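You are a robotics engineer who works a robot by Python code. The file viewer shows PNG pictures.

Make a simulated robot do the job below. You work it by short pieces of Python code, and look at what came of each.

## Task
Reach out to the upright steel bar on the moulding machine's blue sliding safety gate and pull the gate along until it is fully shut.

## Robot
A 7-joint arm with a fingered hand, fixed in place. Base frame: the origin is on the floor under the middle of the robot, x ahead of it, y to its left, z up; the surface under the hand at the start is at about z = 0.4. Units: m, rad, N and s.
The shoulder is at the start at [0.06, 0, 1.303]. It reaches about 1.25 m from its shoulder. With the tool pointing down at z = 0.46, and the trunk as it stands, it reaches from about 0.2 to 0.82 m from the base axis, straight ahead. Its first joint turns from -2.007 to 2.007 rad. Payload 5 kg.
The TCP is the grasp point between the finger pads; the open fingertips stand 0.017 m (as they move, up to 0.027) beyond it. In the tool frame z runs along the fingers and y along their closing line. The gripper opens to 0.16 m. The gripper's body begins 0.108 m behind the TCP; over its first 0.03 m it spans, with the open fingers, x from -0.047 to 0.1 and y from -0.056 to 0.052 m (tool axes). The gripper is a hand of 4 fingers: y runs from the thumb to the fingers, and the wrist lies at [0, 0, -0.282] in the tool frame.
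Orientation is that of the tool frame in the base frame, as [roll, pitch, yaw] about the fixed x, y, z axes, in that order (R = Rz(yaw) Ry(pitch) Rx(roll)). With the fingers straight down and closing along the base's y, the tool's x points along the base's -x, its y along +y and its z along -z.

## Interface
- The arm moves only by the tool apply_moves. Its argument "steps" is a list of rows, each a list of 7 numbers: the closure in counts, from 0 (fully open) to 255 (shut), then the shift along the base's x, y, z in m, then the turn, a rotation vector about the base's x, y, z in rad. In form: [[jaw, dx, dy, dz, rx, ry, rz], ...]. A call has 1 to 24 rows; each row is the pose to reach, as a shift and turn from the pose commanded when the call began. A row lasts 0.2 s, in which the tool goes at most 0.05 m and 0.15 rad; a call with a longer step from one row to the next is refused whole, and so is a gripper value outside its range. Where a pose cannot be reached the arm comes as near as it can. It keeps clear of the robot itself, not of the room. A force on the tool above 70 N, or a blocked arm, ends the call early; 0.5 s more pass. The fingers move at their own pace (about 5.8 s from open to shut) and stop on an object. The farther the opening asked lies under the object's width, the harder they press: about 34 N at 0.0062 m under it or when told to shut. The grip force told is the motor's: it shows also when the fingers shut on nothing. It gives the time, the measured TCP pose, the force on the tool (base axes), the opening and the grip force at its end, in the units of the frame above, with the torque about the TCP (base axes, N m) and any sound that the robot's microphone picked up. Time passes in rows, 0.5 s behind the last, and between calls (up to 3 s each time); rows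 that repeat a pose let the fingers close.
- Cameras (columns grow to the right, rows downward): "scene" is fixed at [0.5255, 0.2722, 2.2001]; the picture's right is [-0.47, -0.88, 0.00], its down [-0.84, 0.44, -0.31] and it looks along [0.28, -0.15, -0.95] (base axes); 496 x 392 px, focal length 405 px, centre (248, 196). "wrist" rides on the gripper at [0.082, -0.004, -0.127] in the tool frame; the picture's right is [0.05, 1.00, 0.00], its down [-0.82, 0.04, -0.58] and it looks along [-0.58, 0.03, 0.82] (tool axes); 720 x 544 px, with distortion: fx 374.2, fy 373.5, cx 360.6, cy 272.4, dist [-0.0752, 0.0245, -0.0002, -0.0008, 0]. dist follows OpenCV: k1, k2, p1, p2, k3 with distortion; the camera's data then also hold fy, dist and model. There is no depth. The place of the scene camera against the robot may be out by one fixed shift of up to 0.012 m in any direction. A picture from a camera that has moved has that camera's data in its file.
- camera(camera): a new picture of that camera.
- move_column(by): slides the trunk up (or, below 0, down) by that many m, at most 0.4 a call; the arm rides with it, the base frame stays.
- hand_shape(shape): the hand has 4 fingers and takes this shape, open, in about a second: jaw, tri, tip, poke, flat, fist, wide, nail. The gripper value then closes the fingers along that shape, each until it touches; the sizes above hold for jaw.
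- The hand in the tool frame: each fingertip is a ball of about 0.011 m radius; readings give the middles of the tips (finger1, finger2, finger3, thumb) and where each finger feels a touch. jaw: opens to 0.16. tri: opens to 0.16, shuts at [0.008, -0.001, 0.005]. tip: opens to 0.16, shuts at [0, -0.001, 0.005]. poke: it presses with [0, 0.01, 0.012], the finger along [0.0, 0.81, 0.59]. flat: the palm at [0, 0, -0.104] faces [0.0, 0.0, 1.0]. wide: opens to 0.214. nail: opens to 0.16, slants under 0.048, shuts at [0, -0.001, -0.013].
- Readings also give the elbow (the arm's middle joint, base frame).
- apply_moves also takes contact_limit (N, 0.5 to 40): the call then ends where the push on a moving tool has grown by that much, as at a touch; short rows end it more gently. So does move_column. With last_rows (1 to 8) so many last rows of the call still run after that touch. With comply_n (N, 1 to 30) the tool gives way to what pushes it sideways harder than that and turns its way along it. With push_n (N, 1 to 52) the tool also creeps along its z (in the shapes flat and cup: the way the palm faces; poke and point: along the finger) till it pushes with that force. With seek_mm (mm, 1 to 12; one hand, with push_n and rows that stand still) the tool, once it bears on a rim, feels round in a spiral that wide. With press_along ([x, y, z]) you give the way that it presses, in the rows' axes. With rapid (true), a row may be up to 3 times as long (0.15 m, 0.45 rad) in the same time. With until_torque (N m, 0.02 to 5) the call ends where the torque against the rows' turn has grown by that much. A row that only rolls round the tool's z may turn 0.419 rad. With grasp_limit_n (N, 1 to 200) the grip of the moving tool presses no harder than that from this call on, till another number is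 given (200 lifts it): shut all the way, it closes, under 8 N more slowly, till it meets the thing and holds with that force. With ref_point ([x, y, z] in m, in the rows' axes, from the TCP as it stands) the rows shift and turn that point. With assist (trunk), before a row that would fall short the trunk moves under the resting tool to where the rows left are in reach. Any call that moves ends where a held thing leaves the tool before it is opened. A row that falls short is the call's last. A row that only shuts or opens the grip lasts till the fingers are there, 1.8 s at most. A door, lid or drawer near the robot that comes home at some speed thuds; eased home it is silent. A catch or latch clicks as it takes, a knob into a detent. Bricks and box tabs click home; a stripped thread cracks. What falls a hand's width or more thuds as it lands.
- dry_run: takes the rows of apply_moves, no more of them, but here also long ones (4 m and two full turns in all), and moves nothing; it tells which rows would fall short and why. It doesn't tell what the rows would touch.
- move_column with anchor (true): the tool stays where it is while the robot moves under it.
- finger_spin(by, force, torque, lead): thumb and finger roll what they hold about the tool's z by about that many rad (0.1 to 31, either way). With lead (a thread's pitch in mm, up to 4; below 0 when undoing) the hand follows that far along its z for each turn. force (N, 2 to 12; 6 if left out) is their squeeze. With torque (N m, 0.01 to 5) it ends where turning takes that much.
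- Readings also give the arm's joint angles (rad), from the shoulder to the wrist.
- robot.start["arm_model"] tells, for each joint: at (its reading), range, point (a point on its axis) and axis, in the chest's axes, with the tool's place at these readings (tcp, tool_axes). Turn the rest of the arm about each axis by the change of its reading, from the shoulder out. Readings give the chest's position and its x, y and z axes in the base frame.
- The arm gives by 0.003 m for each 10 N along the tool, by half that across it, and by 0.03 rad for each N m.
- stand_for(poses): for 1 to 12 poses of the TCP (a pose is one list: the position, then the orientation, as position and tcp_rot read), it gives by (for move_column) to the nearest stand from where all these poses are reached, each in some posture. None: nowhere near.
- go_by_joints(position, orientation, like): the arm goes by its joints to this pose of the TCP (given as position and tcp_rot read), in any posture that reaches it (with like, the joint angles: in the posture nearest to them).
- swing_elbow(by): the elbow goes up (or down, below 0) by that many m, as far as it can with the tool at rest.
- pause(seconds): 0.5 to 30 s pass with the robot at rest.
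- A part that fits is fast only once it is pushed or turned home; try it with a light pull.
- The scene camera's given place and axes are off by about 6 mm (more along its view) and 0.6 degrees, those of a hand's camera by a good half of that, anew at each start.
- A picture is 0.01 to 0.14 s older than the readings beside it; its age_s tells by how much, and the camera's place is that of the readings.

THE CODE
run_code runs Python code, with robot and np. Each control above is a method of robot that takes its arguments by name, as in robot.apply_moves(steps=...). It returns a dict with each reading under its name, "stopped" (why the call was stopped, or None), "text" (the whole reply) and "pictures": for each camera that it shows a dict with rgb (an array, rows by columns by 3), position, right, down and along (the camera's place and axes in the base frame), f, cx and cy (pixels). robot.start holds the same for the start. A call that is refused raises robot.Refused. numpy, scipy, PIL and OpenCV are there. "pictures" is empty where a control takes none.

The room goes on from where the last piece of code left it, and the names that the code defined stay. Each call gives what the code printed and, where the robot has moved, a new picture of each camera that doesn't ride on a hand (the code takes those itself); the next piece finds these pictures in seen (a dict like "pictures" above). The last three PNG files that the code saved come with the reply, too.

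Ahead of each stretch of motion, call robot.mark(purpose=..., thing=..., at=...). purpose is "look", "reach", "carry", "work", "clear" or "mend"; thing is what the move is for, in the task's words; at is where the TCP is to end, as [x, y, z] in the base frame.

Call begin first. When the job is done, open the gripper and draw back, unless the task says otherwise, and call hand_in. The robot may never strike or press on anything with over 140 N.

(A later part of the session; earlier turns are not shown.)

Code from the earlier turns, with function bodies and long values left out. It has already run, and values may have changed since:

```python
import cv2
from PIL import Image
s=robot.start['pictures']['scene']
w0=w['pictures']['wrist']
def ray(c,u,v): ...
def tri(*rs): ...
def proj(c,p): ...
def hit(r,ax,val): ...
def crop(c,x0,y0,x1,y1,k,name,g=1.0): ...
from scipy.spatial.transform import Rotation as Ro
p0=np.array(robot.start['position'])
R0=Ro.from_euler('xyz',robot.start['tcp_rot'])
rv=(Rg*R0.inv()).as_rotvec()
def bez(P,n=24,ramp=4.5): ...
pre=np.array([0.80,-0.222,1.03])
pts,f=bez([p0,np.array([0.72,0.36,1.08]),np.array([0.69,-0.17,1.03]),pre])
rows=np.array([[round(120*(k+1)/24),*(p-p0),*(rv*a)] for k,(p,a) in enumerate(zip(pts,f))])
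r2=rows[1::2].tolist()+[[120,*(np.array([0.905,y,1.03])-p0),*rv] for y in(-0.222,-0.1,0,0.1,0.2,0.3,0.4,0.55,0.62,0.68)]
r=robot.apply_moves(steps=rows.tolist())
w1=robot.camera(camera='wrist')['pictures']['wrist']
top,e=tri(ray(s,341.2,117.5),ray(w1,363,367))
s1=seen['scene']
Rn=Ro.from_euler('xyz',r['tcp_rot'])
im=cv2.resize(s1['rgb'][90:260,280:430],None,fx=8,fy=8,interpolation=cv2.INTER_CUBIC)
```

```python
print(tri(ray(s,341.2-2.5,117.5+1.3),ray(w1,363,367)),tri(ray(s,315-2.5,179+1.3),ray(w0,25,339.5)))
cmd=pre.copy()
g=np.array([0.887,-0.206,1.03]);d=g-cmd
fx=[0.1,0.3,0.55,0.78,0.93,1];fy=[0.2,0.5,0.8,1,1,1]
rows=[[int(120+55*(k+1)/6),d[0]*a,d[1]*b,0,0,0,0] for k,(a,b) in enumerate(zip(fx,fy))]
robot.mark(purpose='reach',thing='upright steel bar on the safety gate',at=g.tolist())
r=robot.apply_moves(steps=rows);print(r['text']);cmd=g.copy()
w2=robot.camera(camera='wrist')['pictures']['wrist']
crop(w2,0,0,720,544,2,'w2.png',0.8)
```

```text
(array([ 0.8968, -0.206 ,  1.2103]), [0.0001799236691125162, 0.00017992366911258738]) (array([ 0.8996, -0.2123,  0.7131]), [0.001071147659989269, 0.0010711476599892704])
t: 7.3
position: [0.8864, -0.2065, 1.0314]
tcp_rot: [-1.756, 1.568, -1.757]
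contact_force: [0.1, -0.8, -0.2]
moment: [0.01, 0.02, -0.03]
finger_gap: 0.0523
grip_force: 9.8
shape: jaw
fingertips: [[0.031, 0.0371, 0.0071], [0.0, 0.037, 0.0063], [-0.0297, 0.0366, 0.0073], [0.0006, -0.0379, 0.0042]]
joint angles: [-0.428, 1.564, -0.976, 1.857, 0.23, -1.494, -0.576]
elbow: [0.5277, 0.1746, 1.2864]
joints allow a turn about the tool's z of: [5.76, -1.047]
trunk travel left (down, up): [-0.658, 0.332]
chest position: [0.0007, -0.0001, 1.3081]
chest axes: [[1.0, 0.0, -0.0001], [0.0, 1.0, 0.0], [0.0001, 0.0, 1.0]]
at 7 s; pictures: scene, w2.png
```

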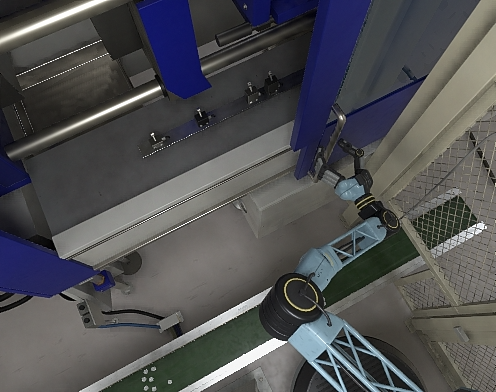

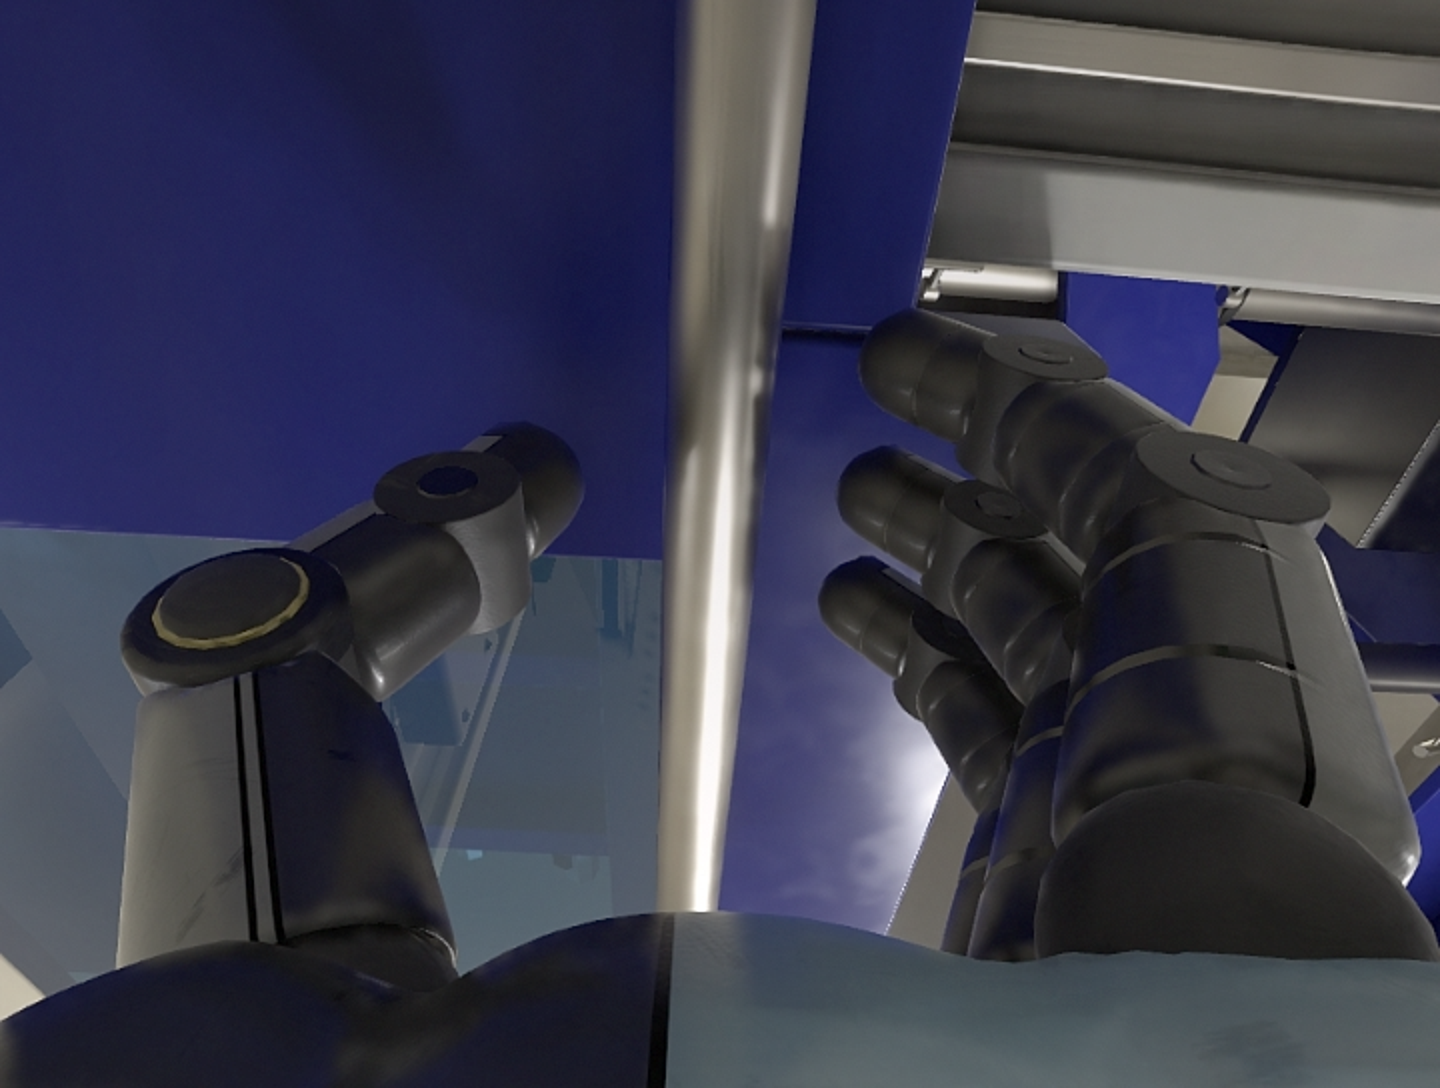

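```python
def edges(c,vs,u0=310,u1=440):
    out=[]
    for v in vs:
        row=c['rgb'][v-1:v+2,u0:u1].astype(float).mean(0)
        gr=row[:,1]; bl=row[:,2]-row[:,0]
        m=bl<8
        idx=np.where(m)[0];a,b=idx[0],idx[-1]
        # subpixel via green gradient near the ends
        gd=np.diff(gr)
        def sub(i0,sg):
            lo=max(i0-4,0);seg=sg*gd[lo:i0+4];k=lo+np.argmax(seg);ww=np.clip(sg*gd[k-1:k+2],0,None)
            return u0+0.5+(ww@np.arange(k-1,k+2))/ww.sum()
        out.append((v,sub(a,1),sub(b,-1)))
    return out
res=[]
for c,vs in((w1,range(10,205,8)),(w2,range(10,270,8))):
    an=[]
    for v,a,b in edges(c,vs):
        da=ray(c,a,v)[1];db=ray(c,b,v)[1]
        an.append((np.arctan2(da[1],da[0]),np.arctan2(db[1],db[0])))
    an=np.array(an);m=np.median(an,0);print(m,an.std(0),c['position']);res.append((c['position'],m.mean(),(m[1]-m[0])/2))
(pa,ca,ha),(pb,cb,hb)=res
rad=(pb[0]-pa[0])/(np.cos(ca)/np.sin(ha)-np.cos(cb)/np.sin(hb))
print('radius',rad,'x',pb[0]+rad*np.cos(cb)/np.sin(hb),'y',pb[1]+rad*np.sin(cb)/np.sin(hb),pa[1]+rad*np.sin(ca)/np.sin(ha))
```

```text
[0.034  0.1255] [0.0054 0.0025] [ 0.6731 -0.2231  0.9488]
Traceback (most recent call last):
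  File "code9", line 18, in <module>
    for v,a,b in edges(c,vs):
                 ~~~~~^^^^^^
  File "code9", line 13, in edges
    out.append((v,sub(a,1),sub(b,-1)))
                           ~~~^^^^^^
  File "code9", line 12, in sub
    return u0+0.5+(ww@np.arange(k-1,k+2))/ww.sum()
                   ~~^~~~~~~~~~~~~~~~~~~
ValueError: matmul: Input operand 1 has a mismatch in its core dimension 0, with gufunc signature (n?,k),(k,m?)->(n?,m?) (size 3 is different from 2)
at 7 s; pictures: none, as the robot has not moved
```

```python
res=[]
for c,vs,u1 in((w1,range(10,205,8),440),(w2,range(10,215,8),420)):
    an=[]
    for v,a,b in edges(c,vs,310,u1):
        da=ray(c,a,v)[1];db=ray(c,b,v)[1]
        an.append((np.arctan2(da[1],da[0]),np.arctan2(db[1],db[0])))
    an=np.array(an);m=np.median(an,0);print(m,an.std(0),c['position']);res.append((c['position'],m.mean(),np.median(an[:,1]-an[:,0])/2))
(pa,ca,ha),(pb,cb,hb)=res
rad=(pb[0]-pa[0])/(np.cos(ca)/np.sin(ha)-np.cos(cb)/np.sin(hb))
print('radius',rad,'x',pb[0]+rad*np.cos(cb)/np.sin(hb),'y',pb[1]+rad*np.sin(cb)/np.sin(hb),pa[1]+rad*np.sin(ca)/np.sin(ha))
```

```text
[0.034  0.1255] [0.0054 0.0025] [ 0.6731 -0.2231  0.9488]
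[-0.0345  0.1006] [0.0034 0.0117] [ 0.7602 -0.2105  0.9493]
radius 0.012554660022038037 x 0.9484638077909425 y -0.2042781075969926 -0.20109035723752547
at 7 s; pictures: none, as the robot has not moved
```

```python
def edges2(c,vs,u0,u1):
    out=[]
    for v in vs:
        row=c['rgb'][v-1:v+2,u0:u1].astype(float).mean(0)
        gr=row[:,0]+row[:,1];bl=row[:,2]-row[:,0]
        idx=np.where(bl<15)[0];a,b=idx[0],idx[-1]
        def cr(i,sg):
            bg=gr[i-sg*6];fg=gr[i+sg*2];th=(bg+fg)/2
            j=i-sg*5
            while gr[j+sg]<th:j+=sg
            return u0+j+sg*(th-gr[j])/(gr[j+sg]-gr[j])
        out.append((v,cr(a,1),cr(b,-1)))
    return out
res=[]
for c,vs,u1 in((w1,range(10,205,8),440),(w2,range(10,145,6),425)):
    an=[]
    for v,a,b in edges2(c,vs,310,u1):
        da=ray(c,a,v)[1];db=ray(c,b,v)[1]
        an.append((np.arctan2(da[1],da[0]),np.arctan2(db[1],db[0])))
    an=np.array(an);m=np.median(an,0);print(m,an.std(0));res.append((c['position'],m.mean(),np.median(an[:,1]-an[:,0])/2))
(pa,ca,ha),(pb,cb,hb)=res
rad=(pb[0]-pa[0])/(np.cos(ca)/np.sin(ha)-np.cos(cb)/np.sin(hb))
print('radius',rad,'x',pb[0]+rad*np.cos(cb)/np.sin(hb),'y',pb[1]+rad*np.sin(cb)/np.sin(hb),pa[1]+rad*np.sin(ca)/np.sin(ha))
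for x in(0.93,0.94,0.95,0.96):
    print(x,hit(ray(w1,350,217.5),0,x)[2],hit(ray(w2,320,279.5),0,x)[2],hit(ray(w1,472.5,0),0,x)[1],hit(ray(w2,487.5,0),0,x)[1])
```

```text
[0.0352 0.1255] [0.0015 0.0009]
[-0.0467  0.1009] [0.0027 0.0007]
radius 0.010387967657971188 x 0.901504672036232 y -0.20667033144542524 -0.20470420543031154
0.93 1.0792497913462844 1.0753586580548946 -0.1603059286308865 -0.16307924570854648
0.94 1.084327634528312 1.0827826072925208 -0.15786162846081594 -0.16028650399526892
0.95 1.0894054777103392 1.090206556530147 -0.15541732829074534 -0.15749376228199133
0.96 1.0944833208923668 1.0976305057677735 -0.15297302812067476 -0.15470102056871374
at 7 s; pictures: none, as the robot has not moved
```

```python
g=np.array([0.898,-0.2055,1.03]);d=g-cmd
robot.mark(purpose='reach',thing='upright steel bar on the safety gate',at=g.tolist())
rows=[[200,*(d*0.5),0,0,0],[220,*d,0,0,0],[255,*d,0,0,0]]
r=robot.apply_moves(steps=rows);print(r['text']);cmd=g.copy()
w3=robot.camera(camera='wrist')['pictures']['wrist']
crop(w3,0,0,720,544,2,'w3.png',0.8)
crop(r['pictures']['scene'],280,90,430,260,7,'a.png',0.8)
```

```text
t: 9.7
position: [0.906, -0.2044, 1.0313]
tcp_rot: [-1.715, 1.568, -1.718]
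contact_force: [14.7, -5.7, -0.3]
moment: [0.03, -0.02, 0.0]
finger_gap: 0.0132
grip_force: 34.0
shape: jaw
fingertips: [[0.0303, 0.0132, 0.0049], [0.0003, 0.0137, 0.0058], [-0.0304, 0.0127, 0.005], [-0.0002, -0.0152, 0.0026]]
touch: [[0.0295, 0.0079, -0.0009], [0.0001, 0.0077, -0.0022], [-0.0305, 0.0079, -0.0019], [0.0, -0.008, -0.0042]]
joint angles: [-0.419, 1.564, -0.979, 1.817, 0.227, -1.461, -0.581]
elbow: [0.5315, 0.1684, 1.2869]
joints allow a turn about the tool's z of: [5.76, -1.047]
trunk travel left (down, up): [-0.663, 0.327]
chest position: [0.0023, -0.0002, 1.308]
chest axes: [[1.0, -0.0003, -0.0011], [0.0003, 1.0, 0.0002], [0.0011, -0.0002, 1.0]]
Traceback (most recent call last):
  File "code12", line 7, in <module>
    crop(r['pictures']['scene'],280,90,430,260,7,'a.png',0.8)
         ~~~~~~~~~~~~~^^^^^^^^^
KeyError: 'scene'
at 10 s; pictures: scene, w3.png
```

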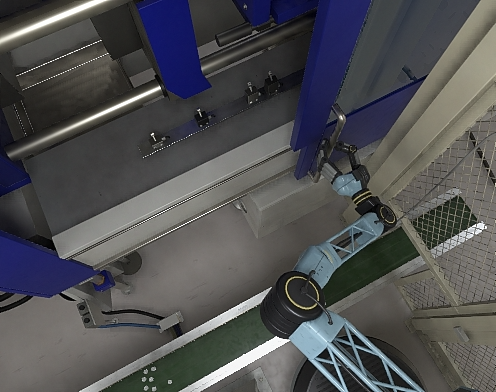

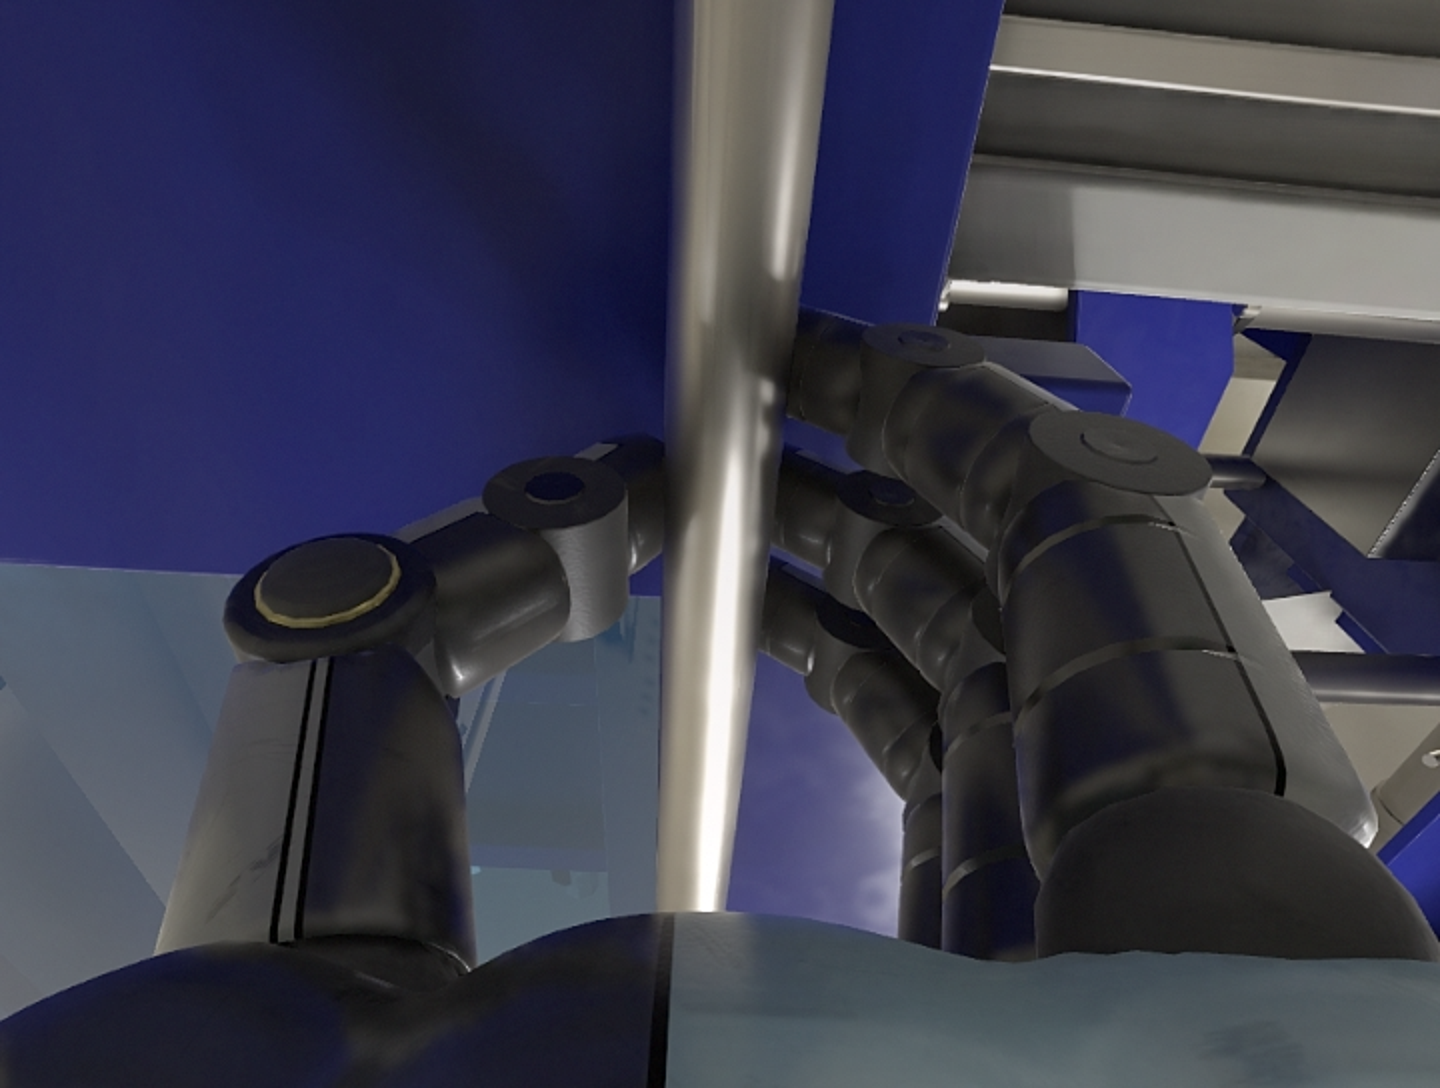

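```python
def prof(n,up,dn):
    v=np.minimum(np.minimum(np.arange(1,n+1)/up,np.arange(n,0,-1)/dn),1);return np.cumsum(v)/v.sum()
robot.mark(purpose='work',thing='blue sliding safety gate, by its steel bar',at=[0.9,0.6,1.03])
rows=[[255,0,0.33*a,0,0,0,0] for a in prof(22,7,4)]
r=robot.apply_moves(steps=rows);print(r['text']);cmd[1]+=0.33
w4=robot.camera(camera='wrist')['pictures']['wrist']
crop(w4,0,0,720,544,2,'w4.png',0.8)
```

```text
t: 14.4
position: [0.9061, 0.1202, 1.0299]
tcp_rot: [-1.635, 1.567, -1.642]
contact_force: [20.4, -9.0, 0.0]
moment: [0.02, -0.02, 0.06]
finger_gap: 0.0122
grip_force: 33.4
shape: jaw
fingertips: [[0.03, 0.0115, 0.0058], [-0.0006, 0.0123, 0.0055], [-0.0288, 0.011, 0.0048], [-0.0006, -0.0151, 0.0021]]
touch: [[0.0293, 0.0068, -0.0018], [0.0004, 0.0066, -0.0017], [-0.0305, 0.0068, -0.0019], [-0.0003, -0.0092, -0.0053]]
joint angles: [-0.887, 1.421, -0.81, 1.873, 0.541, -1.143, -0.874]
elbow: [0.4007, 0.3669, 1.3544]
joints allow a turn about the tool's z of: [5.76, -1.047]
trunk travel left (down, up): [-0.663, 0.327]
chest position: [0.0023, -0.0017, 1.3081]
chest axes: [[1.0, -0.0001, -0.0014], [0.0001, 1.0, 0.0004], [0.0014, -0.0004, 1.0]]
at 14 s; pictures: scene, w4.png
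```

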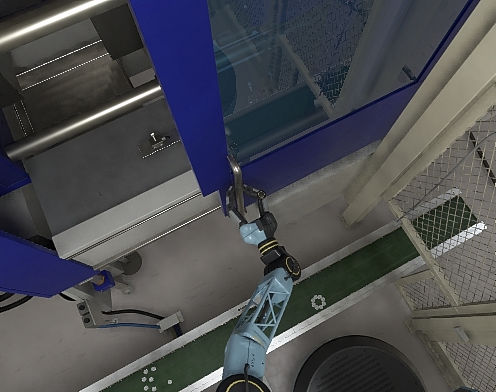

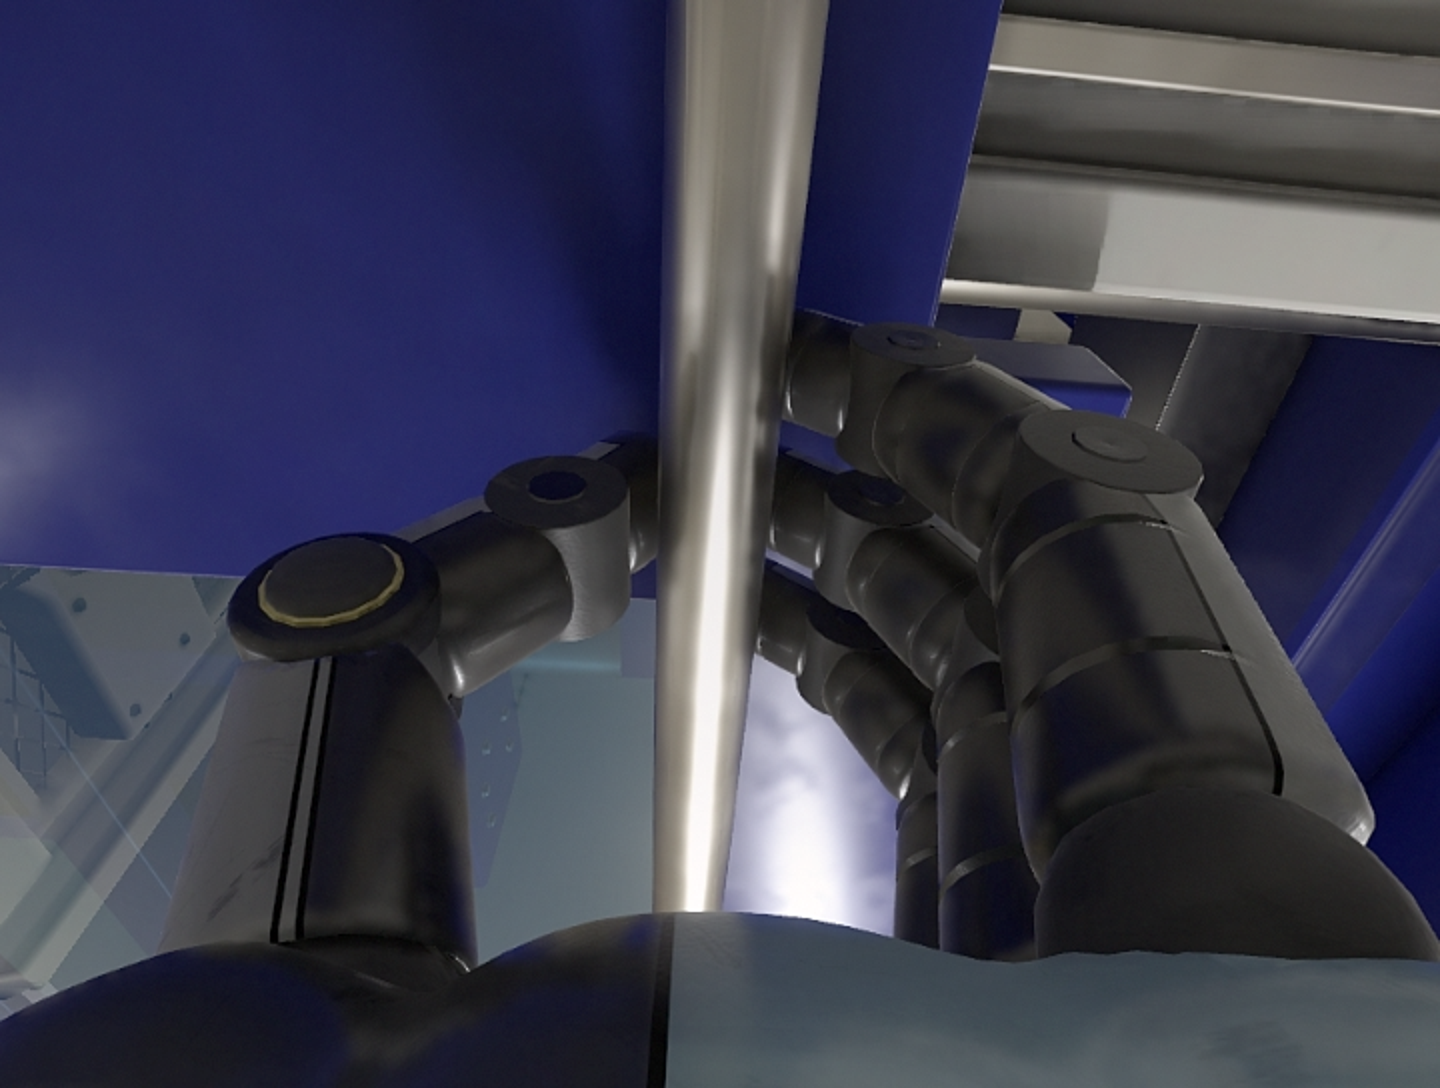

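```python
s4=seen['scene']
for x in(0.945,0.96,0.979):
    print(x,'panel',[hit(ray(s,u-2.5,v+1.3),0,x) for u,v in[(99.5,271),(60,258),(0,235.5)]],hit(ray(w0,428,358),0,x),hit(ray(w0,446,465),0,x))
print('gate',[hit(ray(s4,u-2.5,v+1.3),0,0.945) for u,v in[(204,196),(226,216)]])
crop(s4,0,120,300,340,5,'a.png',0.8)
print(robot.dry_run(steps=[[255,0,y,0,0,0,0] for y in np.linspace(0.05,0.55,11)])['text'])
```

```text
0.945 panel [array([0.945 , 0.6531, 0.7607]), array([0.945 , 0.6603, 1.0572]), array([0.945 , 0.6597, 1.347 ])] [0.945  0.6721 0.6757] [0.945  0.6686 0.9279]
0.96 panel [array([0.96  , 0.6667, 0.7092]), array([0.96  , 0.6741, 1.0163]), array([0.96  , 0.6735, 1.3165])] [0.96   0.6764 0.6621] [0.96   0.6729 0.9202]
0.979 panel [array([0.979, 0.684, 0.644]), array([0.979 , 0.6917, 0.9645]), array([0.979 , 0.6911, 1.2778])] [0.979  0.6819 0.6449] [0.979  0.6783 0.9104]
gate [array([0.945 , 0.2166, 0.9885]), array([0.945 , 0.1605, 0.6546])]
every row is in reach
fingertips at the last pose, as now bent (base frame): [[0.903, 0.687, 1.0], [0.903, 0.687, 1.03], [0.903, 0.686, 1.06], [0.9, 0.659, 1.03]]
at 14 s; pictures: scene, a.png
```

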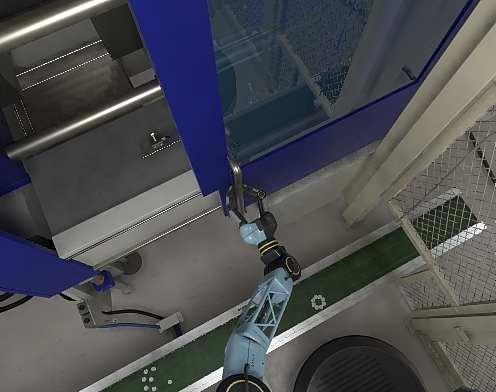

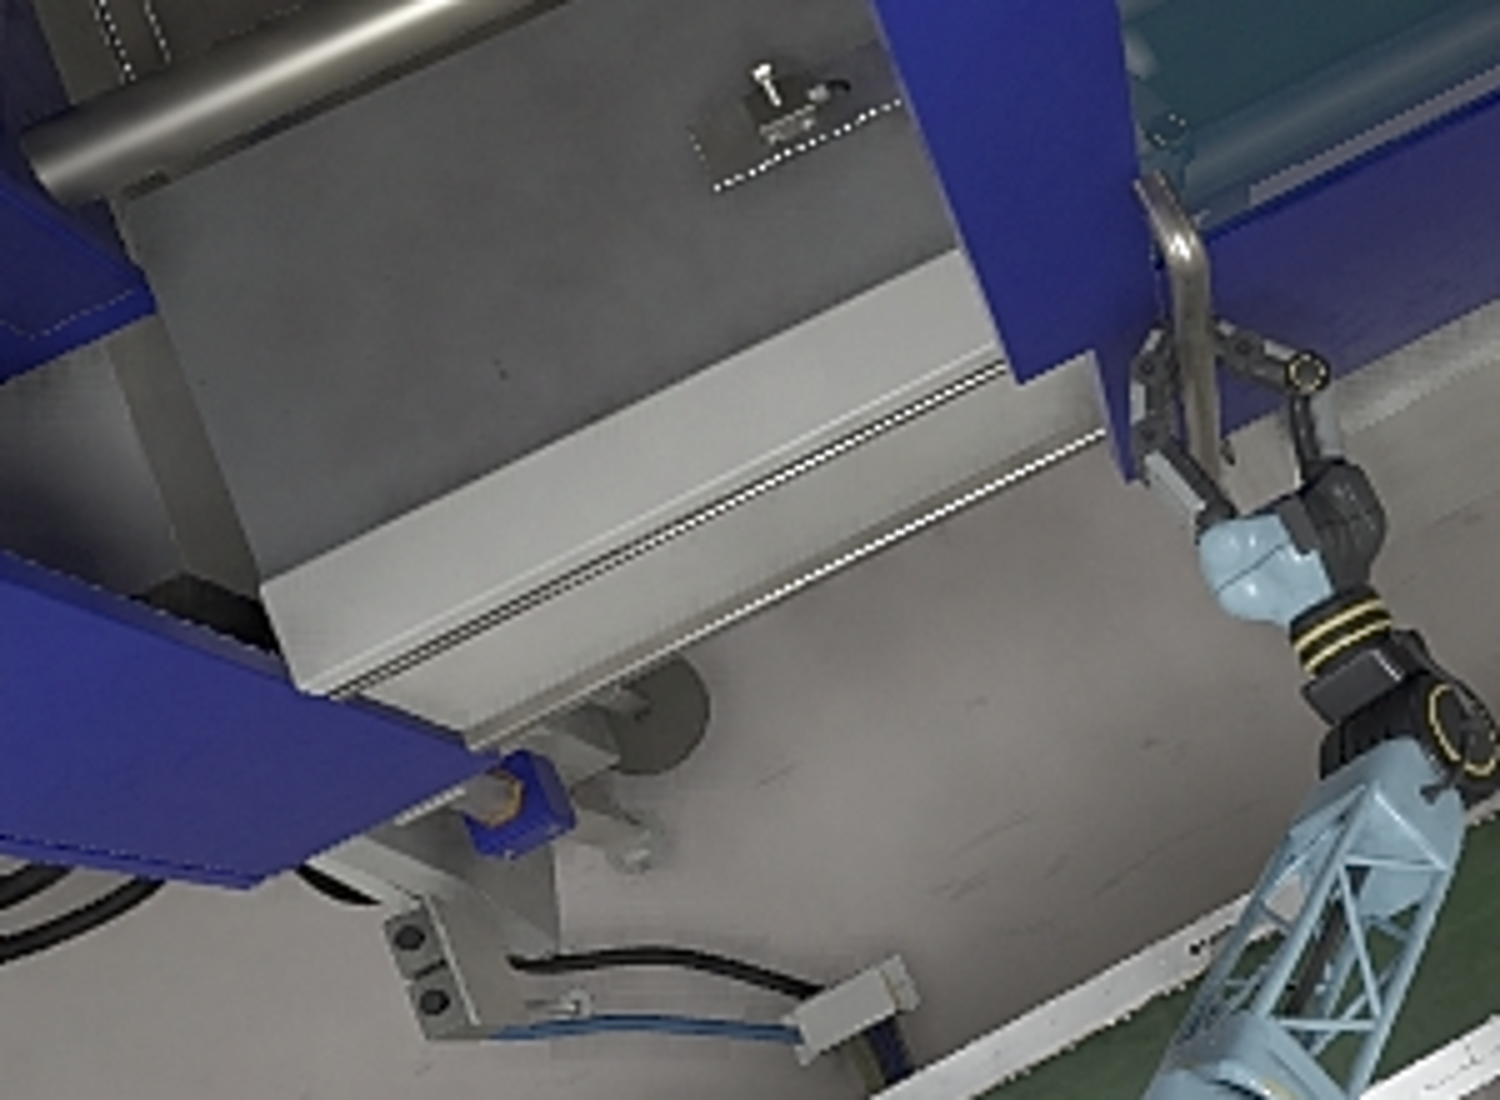

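```python
robot.mark(purpose='work',thing='blue sliding safety gate, by its steel bar',at=[0.905,0.58,1.03])
rows=[[255,0.002*a,0.42*a,0,0,0,0] for a in prof(24,4,7)]
r=robot.apply_moves(steps=rows);print(r['text']);cmd+=[0.002,0.42,0]
w5=robot.camera(camera='wrist')['pictures']['wrist']
crop(w5,0,0,720,544,2,'w5.png',0.8)
s5=robot.camera(camera='scene')['pictures']['scene']
crop(s5,0,170,220,392,6,'a.png',0.8)
```

```text
t: 19.6
position: [0.9086, 0.538, 1.0304]
tcp_rot: [-1.397, 1.566, -1.403]
contact_force: [14.7, -9.6, 2.5]
moment: [-0.03, 0.05, 0.07]
finger_gap: 0.0113
grip_force: 34.2
shape: jaw
fingertips: [[0.0299, 0.0094, 0.0042], [-0.0003, 0.0104, 0.0037], [-0.03, 0.0095, 0.0037], [0.0005, -0.0154, 0.0017]]
touch: [[0.03, 0.0066, -0.0044], [-0.0003, 0.0072, -0.0038], [-0.0295, 0.0068, -0.0044], [0.0, -0.0093, -0.0068]]
joint angles: [-1.145, 1.449, -0.675, 1.248, 1.299, -0.787, -1.758]
elbow: [0.2915, 0.4441, 1.3345]
joints allow a turn about the tool's z of: [5.934, -1.222]
trunk travel left (down, up): [-0.663, 0.327]
chest position: [0.0015, -0.0002, 1.3079]
chest axes: [[1.0, -0.0002, -0.0009], [0.0002, 1.0, 0.0003], [0.0009, -0.0003, 1.0]]
at 20 s; pictures: scene, w5.png, a.png
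```

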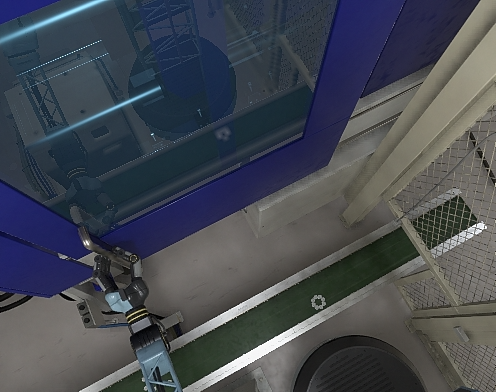

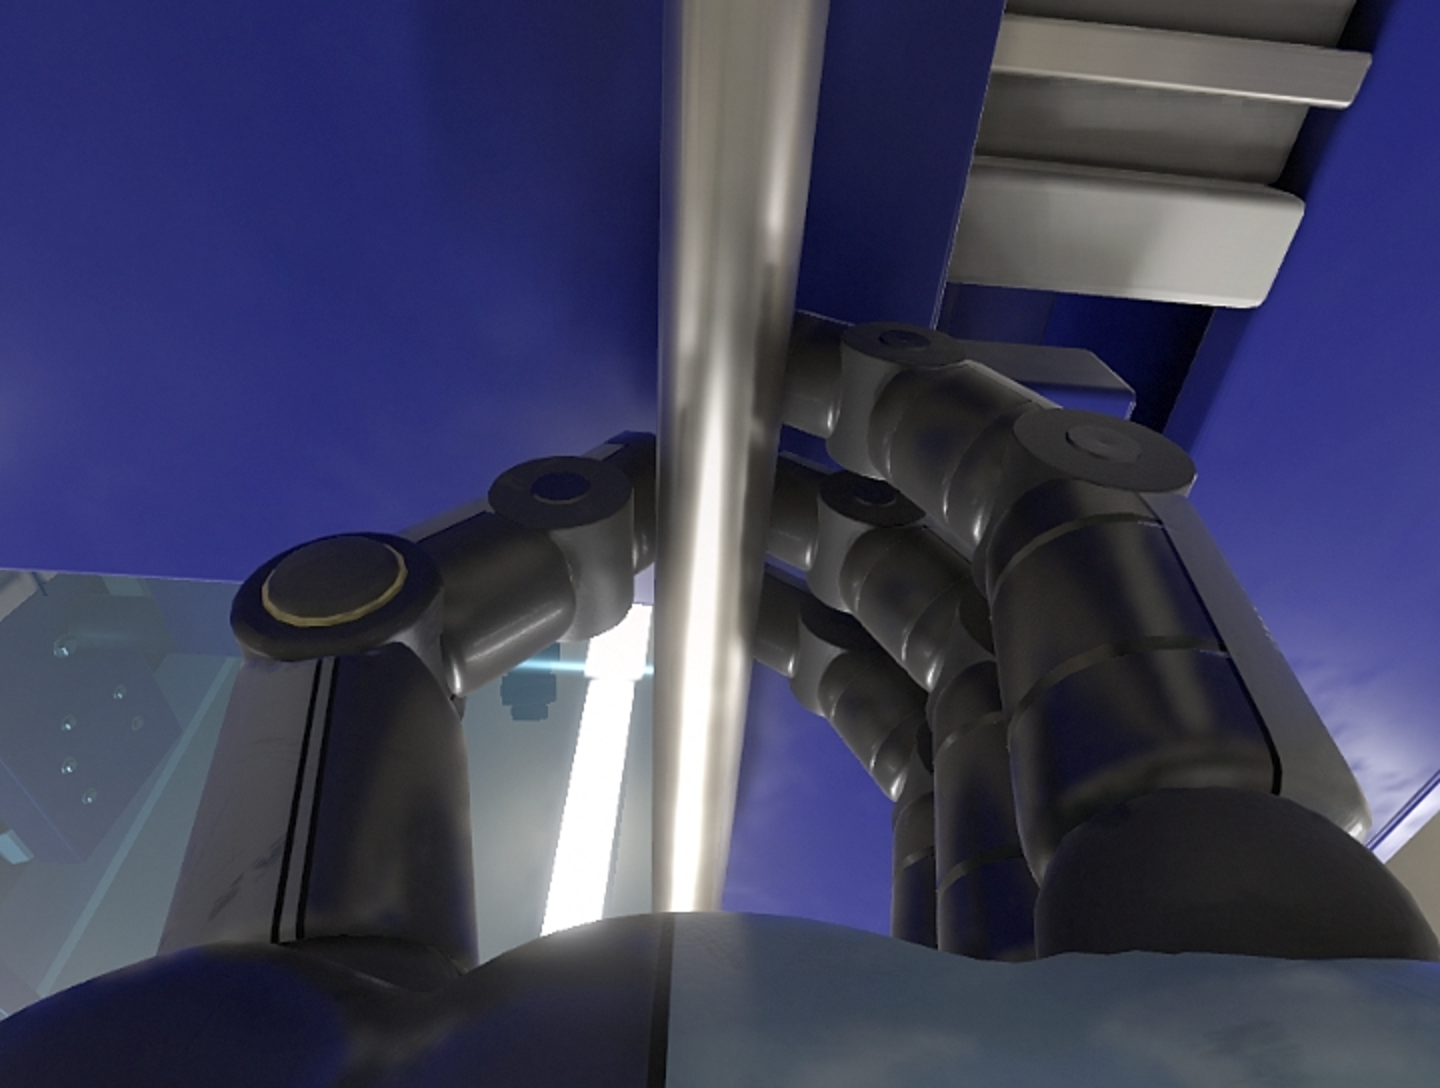

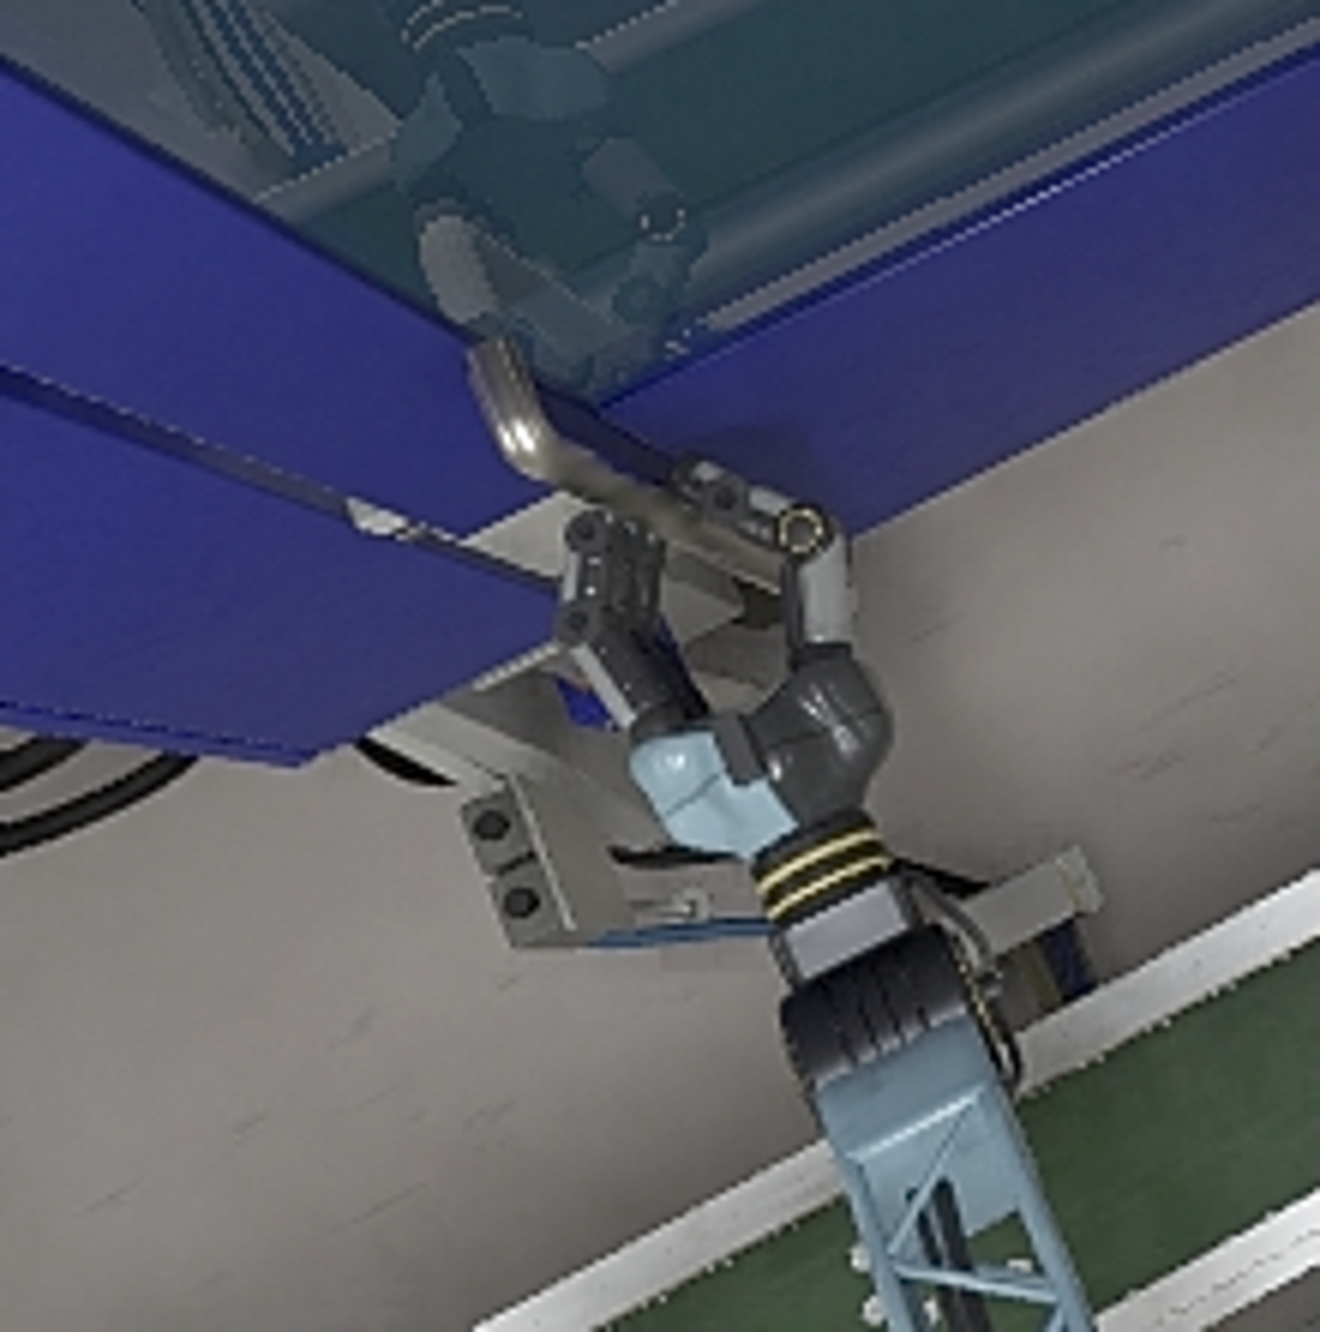

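```python
robot.mark(purpose='work',thing='blue sliding safety gate, by its steel bar',at=[0.905,0.60,1.03])
rows=[[255,0,0.0045*(k+1),0,0,0,0] for k in range(24)]
r=robot.apply_moves(steps=rows,contact_limit=14);print(r['text'])
w6=robot.camera(camera='wrist')['pictures']['wrist']
crop(w6,0,0,720,544,2,'w6.png',0.8)
s6=robot.camera(camera='scene')['pictures']['scene']
crop(s6,0,0,496,392,3,'a.png',0.8)
```

```text
t: 23.8
position: [0.9137, 0.6039, 1.0308]
tcp_rot: [-1.469, 1.565, -1.484]
contact_force: [10.2, -9.4, 1.1]
moment: [0.0, 0.02, 0.07]
finger_gap: 0.0046
grip_force: 33.7
shape: jaw
fingertips: [[0.0299, 0.0051, 0.0035], [-0.0002, 0.0069, 0.0044], [-0.0309, 0.0048, 0.0034], [0.0002, -0.0119, 0.0004]]
touch: [[0.03, 0.0075, -0.0095], -, [-0.0301, 0.0065, -0.009], [0.0008, -0.0065, -0.0072]]
joint angles: [-1.098, 1.487, -0.593, 1.026, 1.429, -0.817, -2.005]
elbow: [0.3078, 0.4333, 1.3168]
joints allow a turn about the tool's z of: [5.061, -0.873]
trunk travel left (down, up): [-0.663, 0.327]
chest position: [0.0011, 0.0003, 1.3079]
chest axes: [[1.0, 0.0012, -0.0006], [-0.0012, 1.0, -0.0001], [0.0006, 0.0001, 1.0]]
heard: thud
stopped in row 19: the force on the tool changed by as much as was asked; the commanded pose now lies on the row's line, as far along as the tool got
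at 24 s; pictures: scene, w6.png, a.png
```

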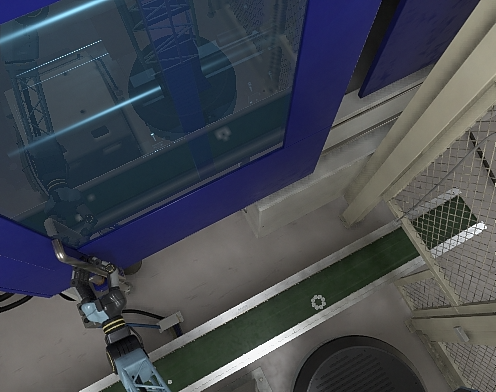

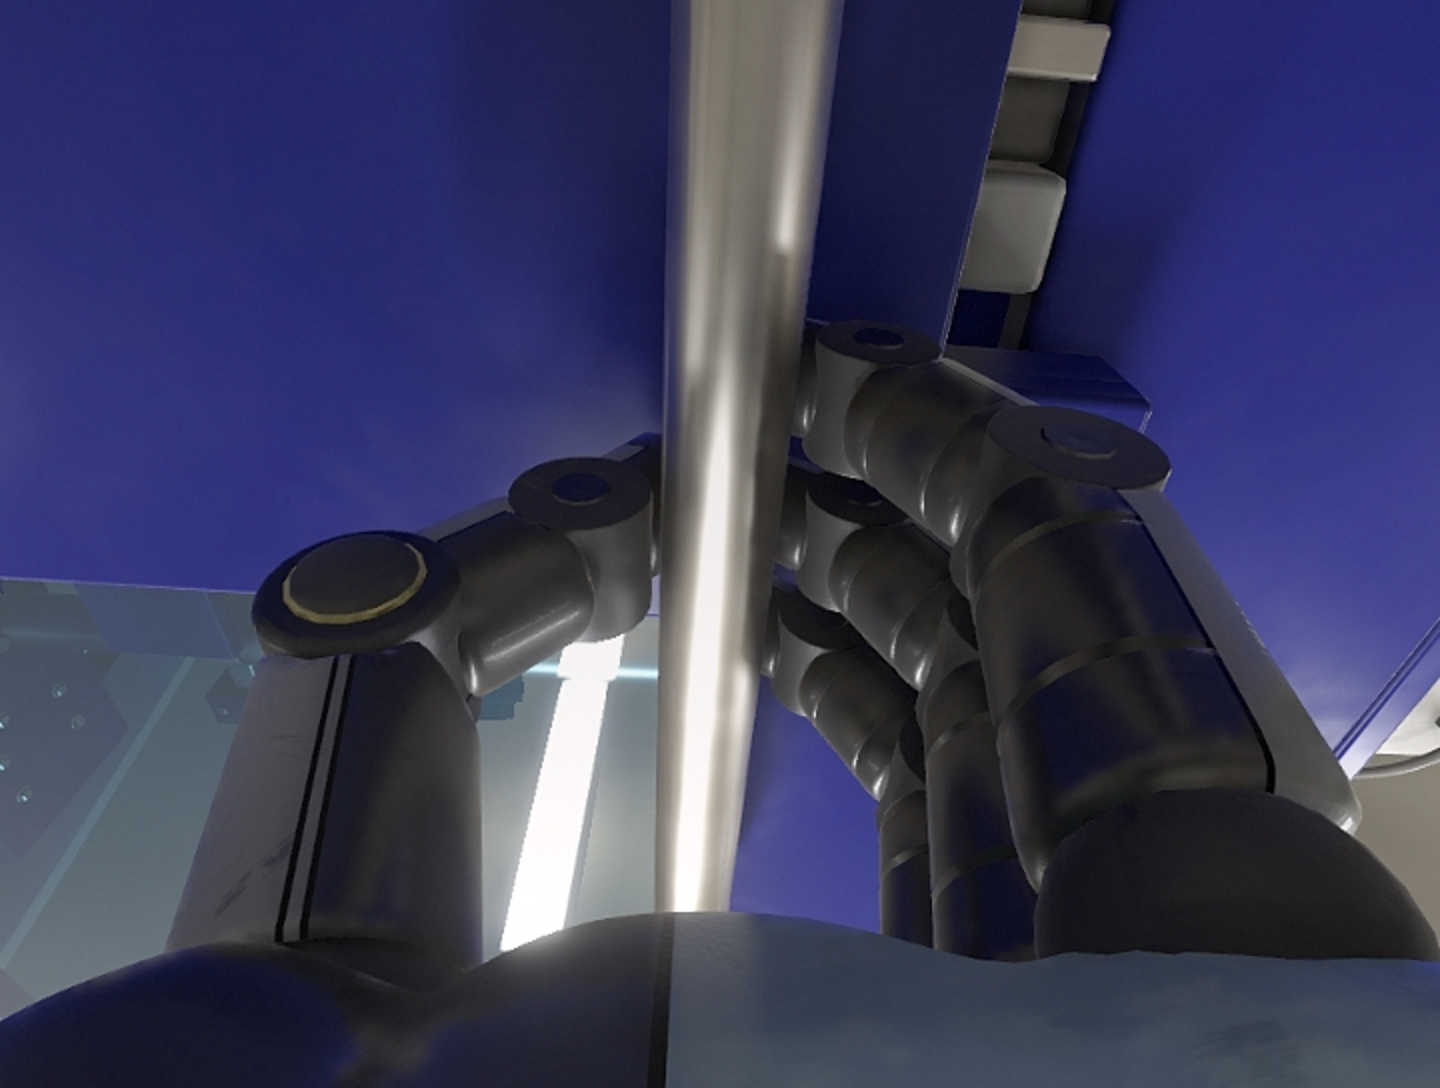

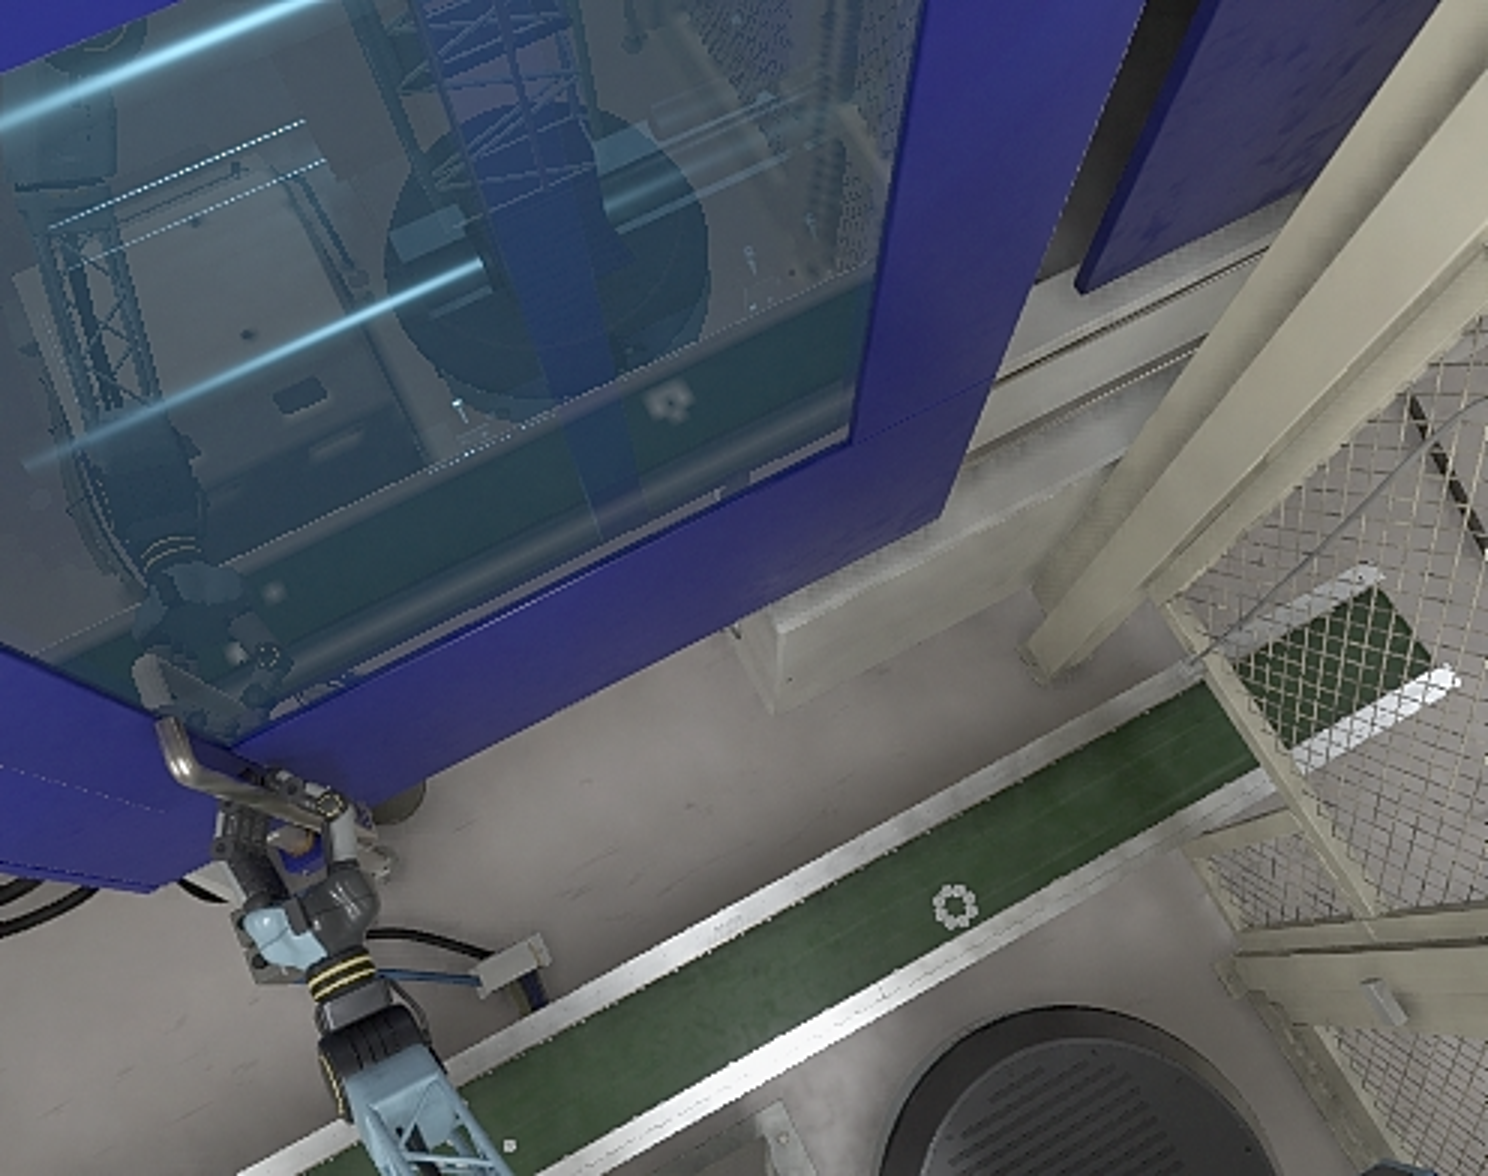

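```python
robot.mark(purpose='work',thing='blue sliding safety gate, by its steel bar',at=[0.912,0.607,1.03])
rows=[[255,0,0.002*(k+1),0,0,0,0] for k in range(8)]
r=robot.apply_moves(steps=rows,contact_limit=24);print(r['text'])
w7=robot.camera(camera='wrist')['pictures']['wrist']
crop(w7,0,0,720,544,2,'w7.png',0.8)
s7=robot.camera(camera='scene')['pictures']['scene']
def trail(c):
    o=[]
    for v in list(range(98,118))+list(range(155,170)):
        row=c['rgb'][v,300:350].astype(float);gq=row[:,1]
        i=np.where(row[:,2]-row[:,1]>20)[0][-1];lo=gq[i-3];hi=gq[min(i+3,49)]
        o.append(300+i-3+np.sum(np.clip((hi-gq[i-3:i+4])/(hi-lo),0,1)))
    return np.array(o)
print('trailing edge shift px',np.median(trail(s7)-trail(s6)))
```

```text
t: 25.9
position: [0.9157, 0.6103, 1.0304]
tcp_rot: [-1.479, 1.565, -1.488]
contact_force: [9.6, -29.1, 1.2]
moment: [0.01, -0.01, 0.55]
finger_gap: 0.0019
grip_force: 34.1
shape: jaw
fingertips: [[0.0302, -0.0016, 0.0019], [0.0004, 0.0066, 0.0042], [-0.0305, -0.0007, 0.0022], [0.0004, -0.0116, 0.0017]]
touch: [[0.0298, 0.0031, -0.011], -, [-0.0295, 0.003, -0.0108], [0.0002, -0.0105, -0.0115]]
joint angles: [-1.091, 1.496, -0.585, 0.995, 1.436, -0.82, -2.032]
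elbow: [0.3108, 0.4305, 1.3077]
joints allow a turn about the tool's z of: [5.061, -0.873]
trunk travel left (down, up): [-0.663, 0.327]
chest position: [0.0006, -0.0026, 1.3078]
chest axes: [[1.0, -0.001, -0.0006], [0.001, 1.0, 0.0016], [0.0006, -0.0016, 1.0]]
trailing edge shift px -0.004365079365072688
at 26 s; pictures: scene, w7.png
```

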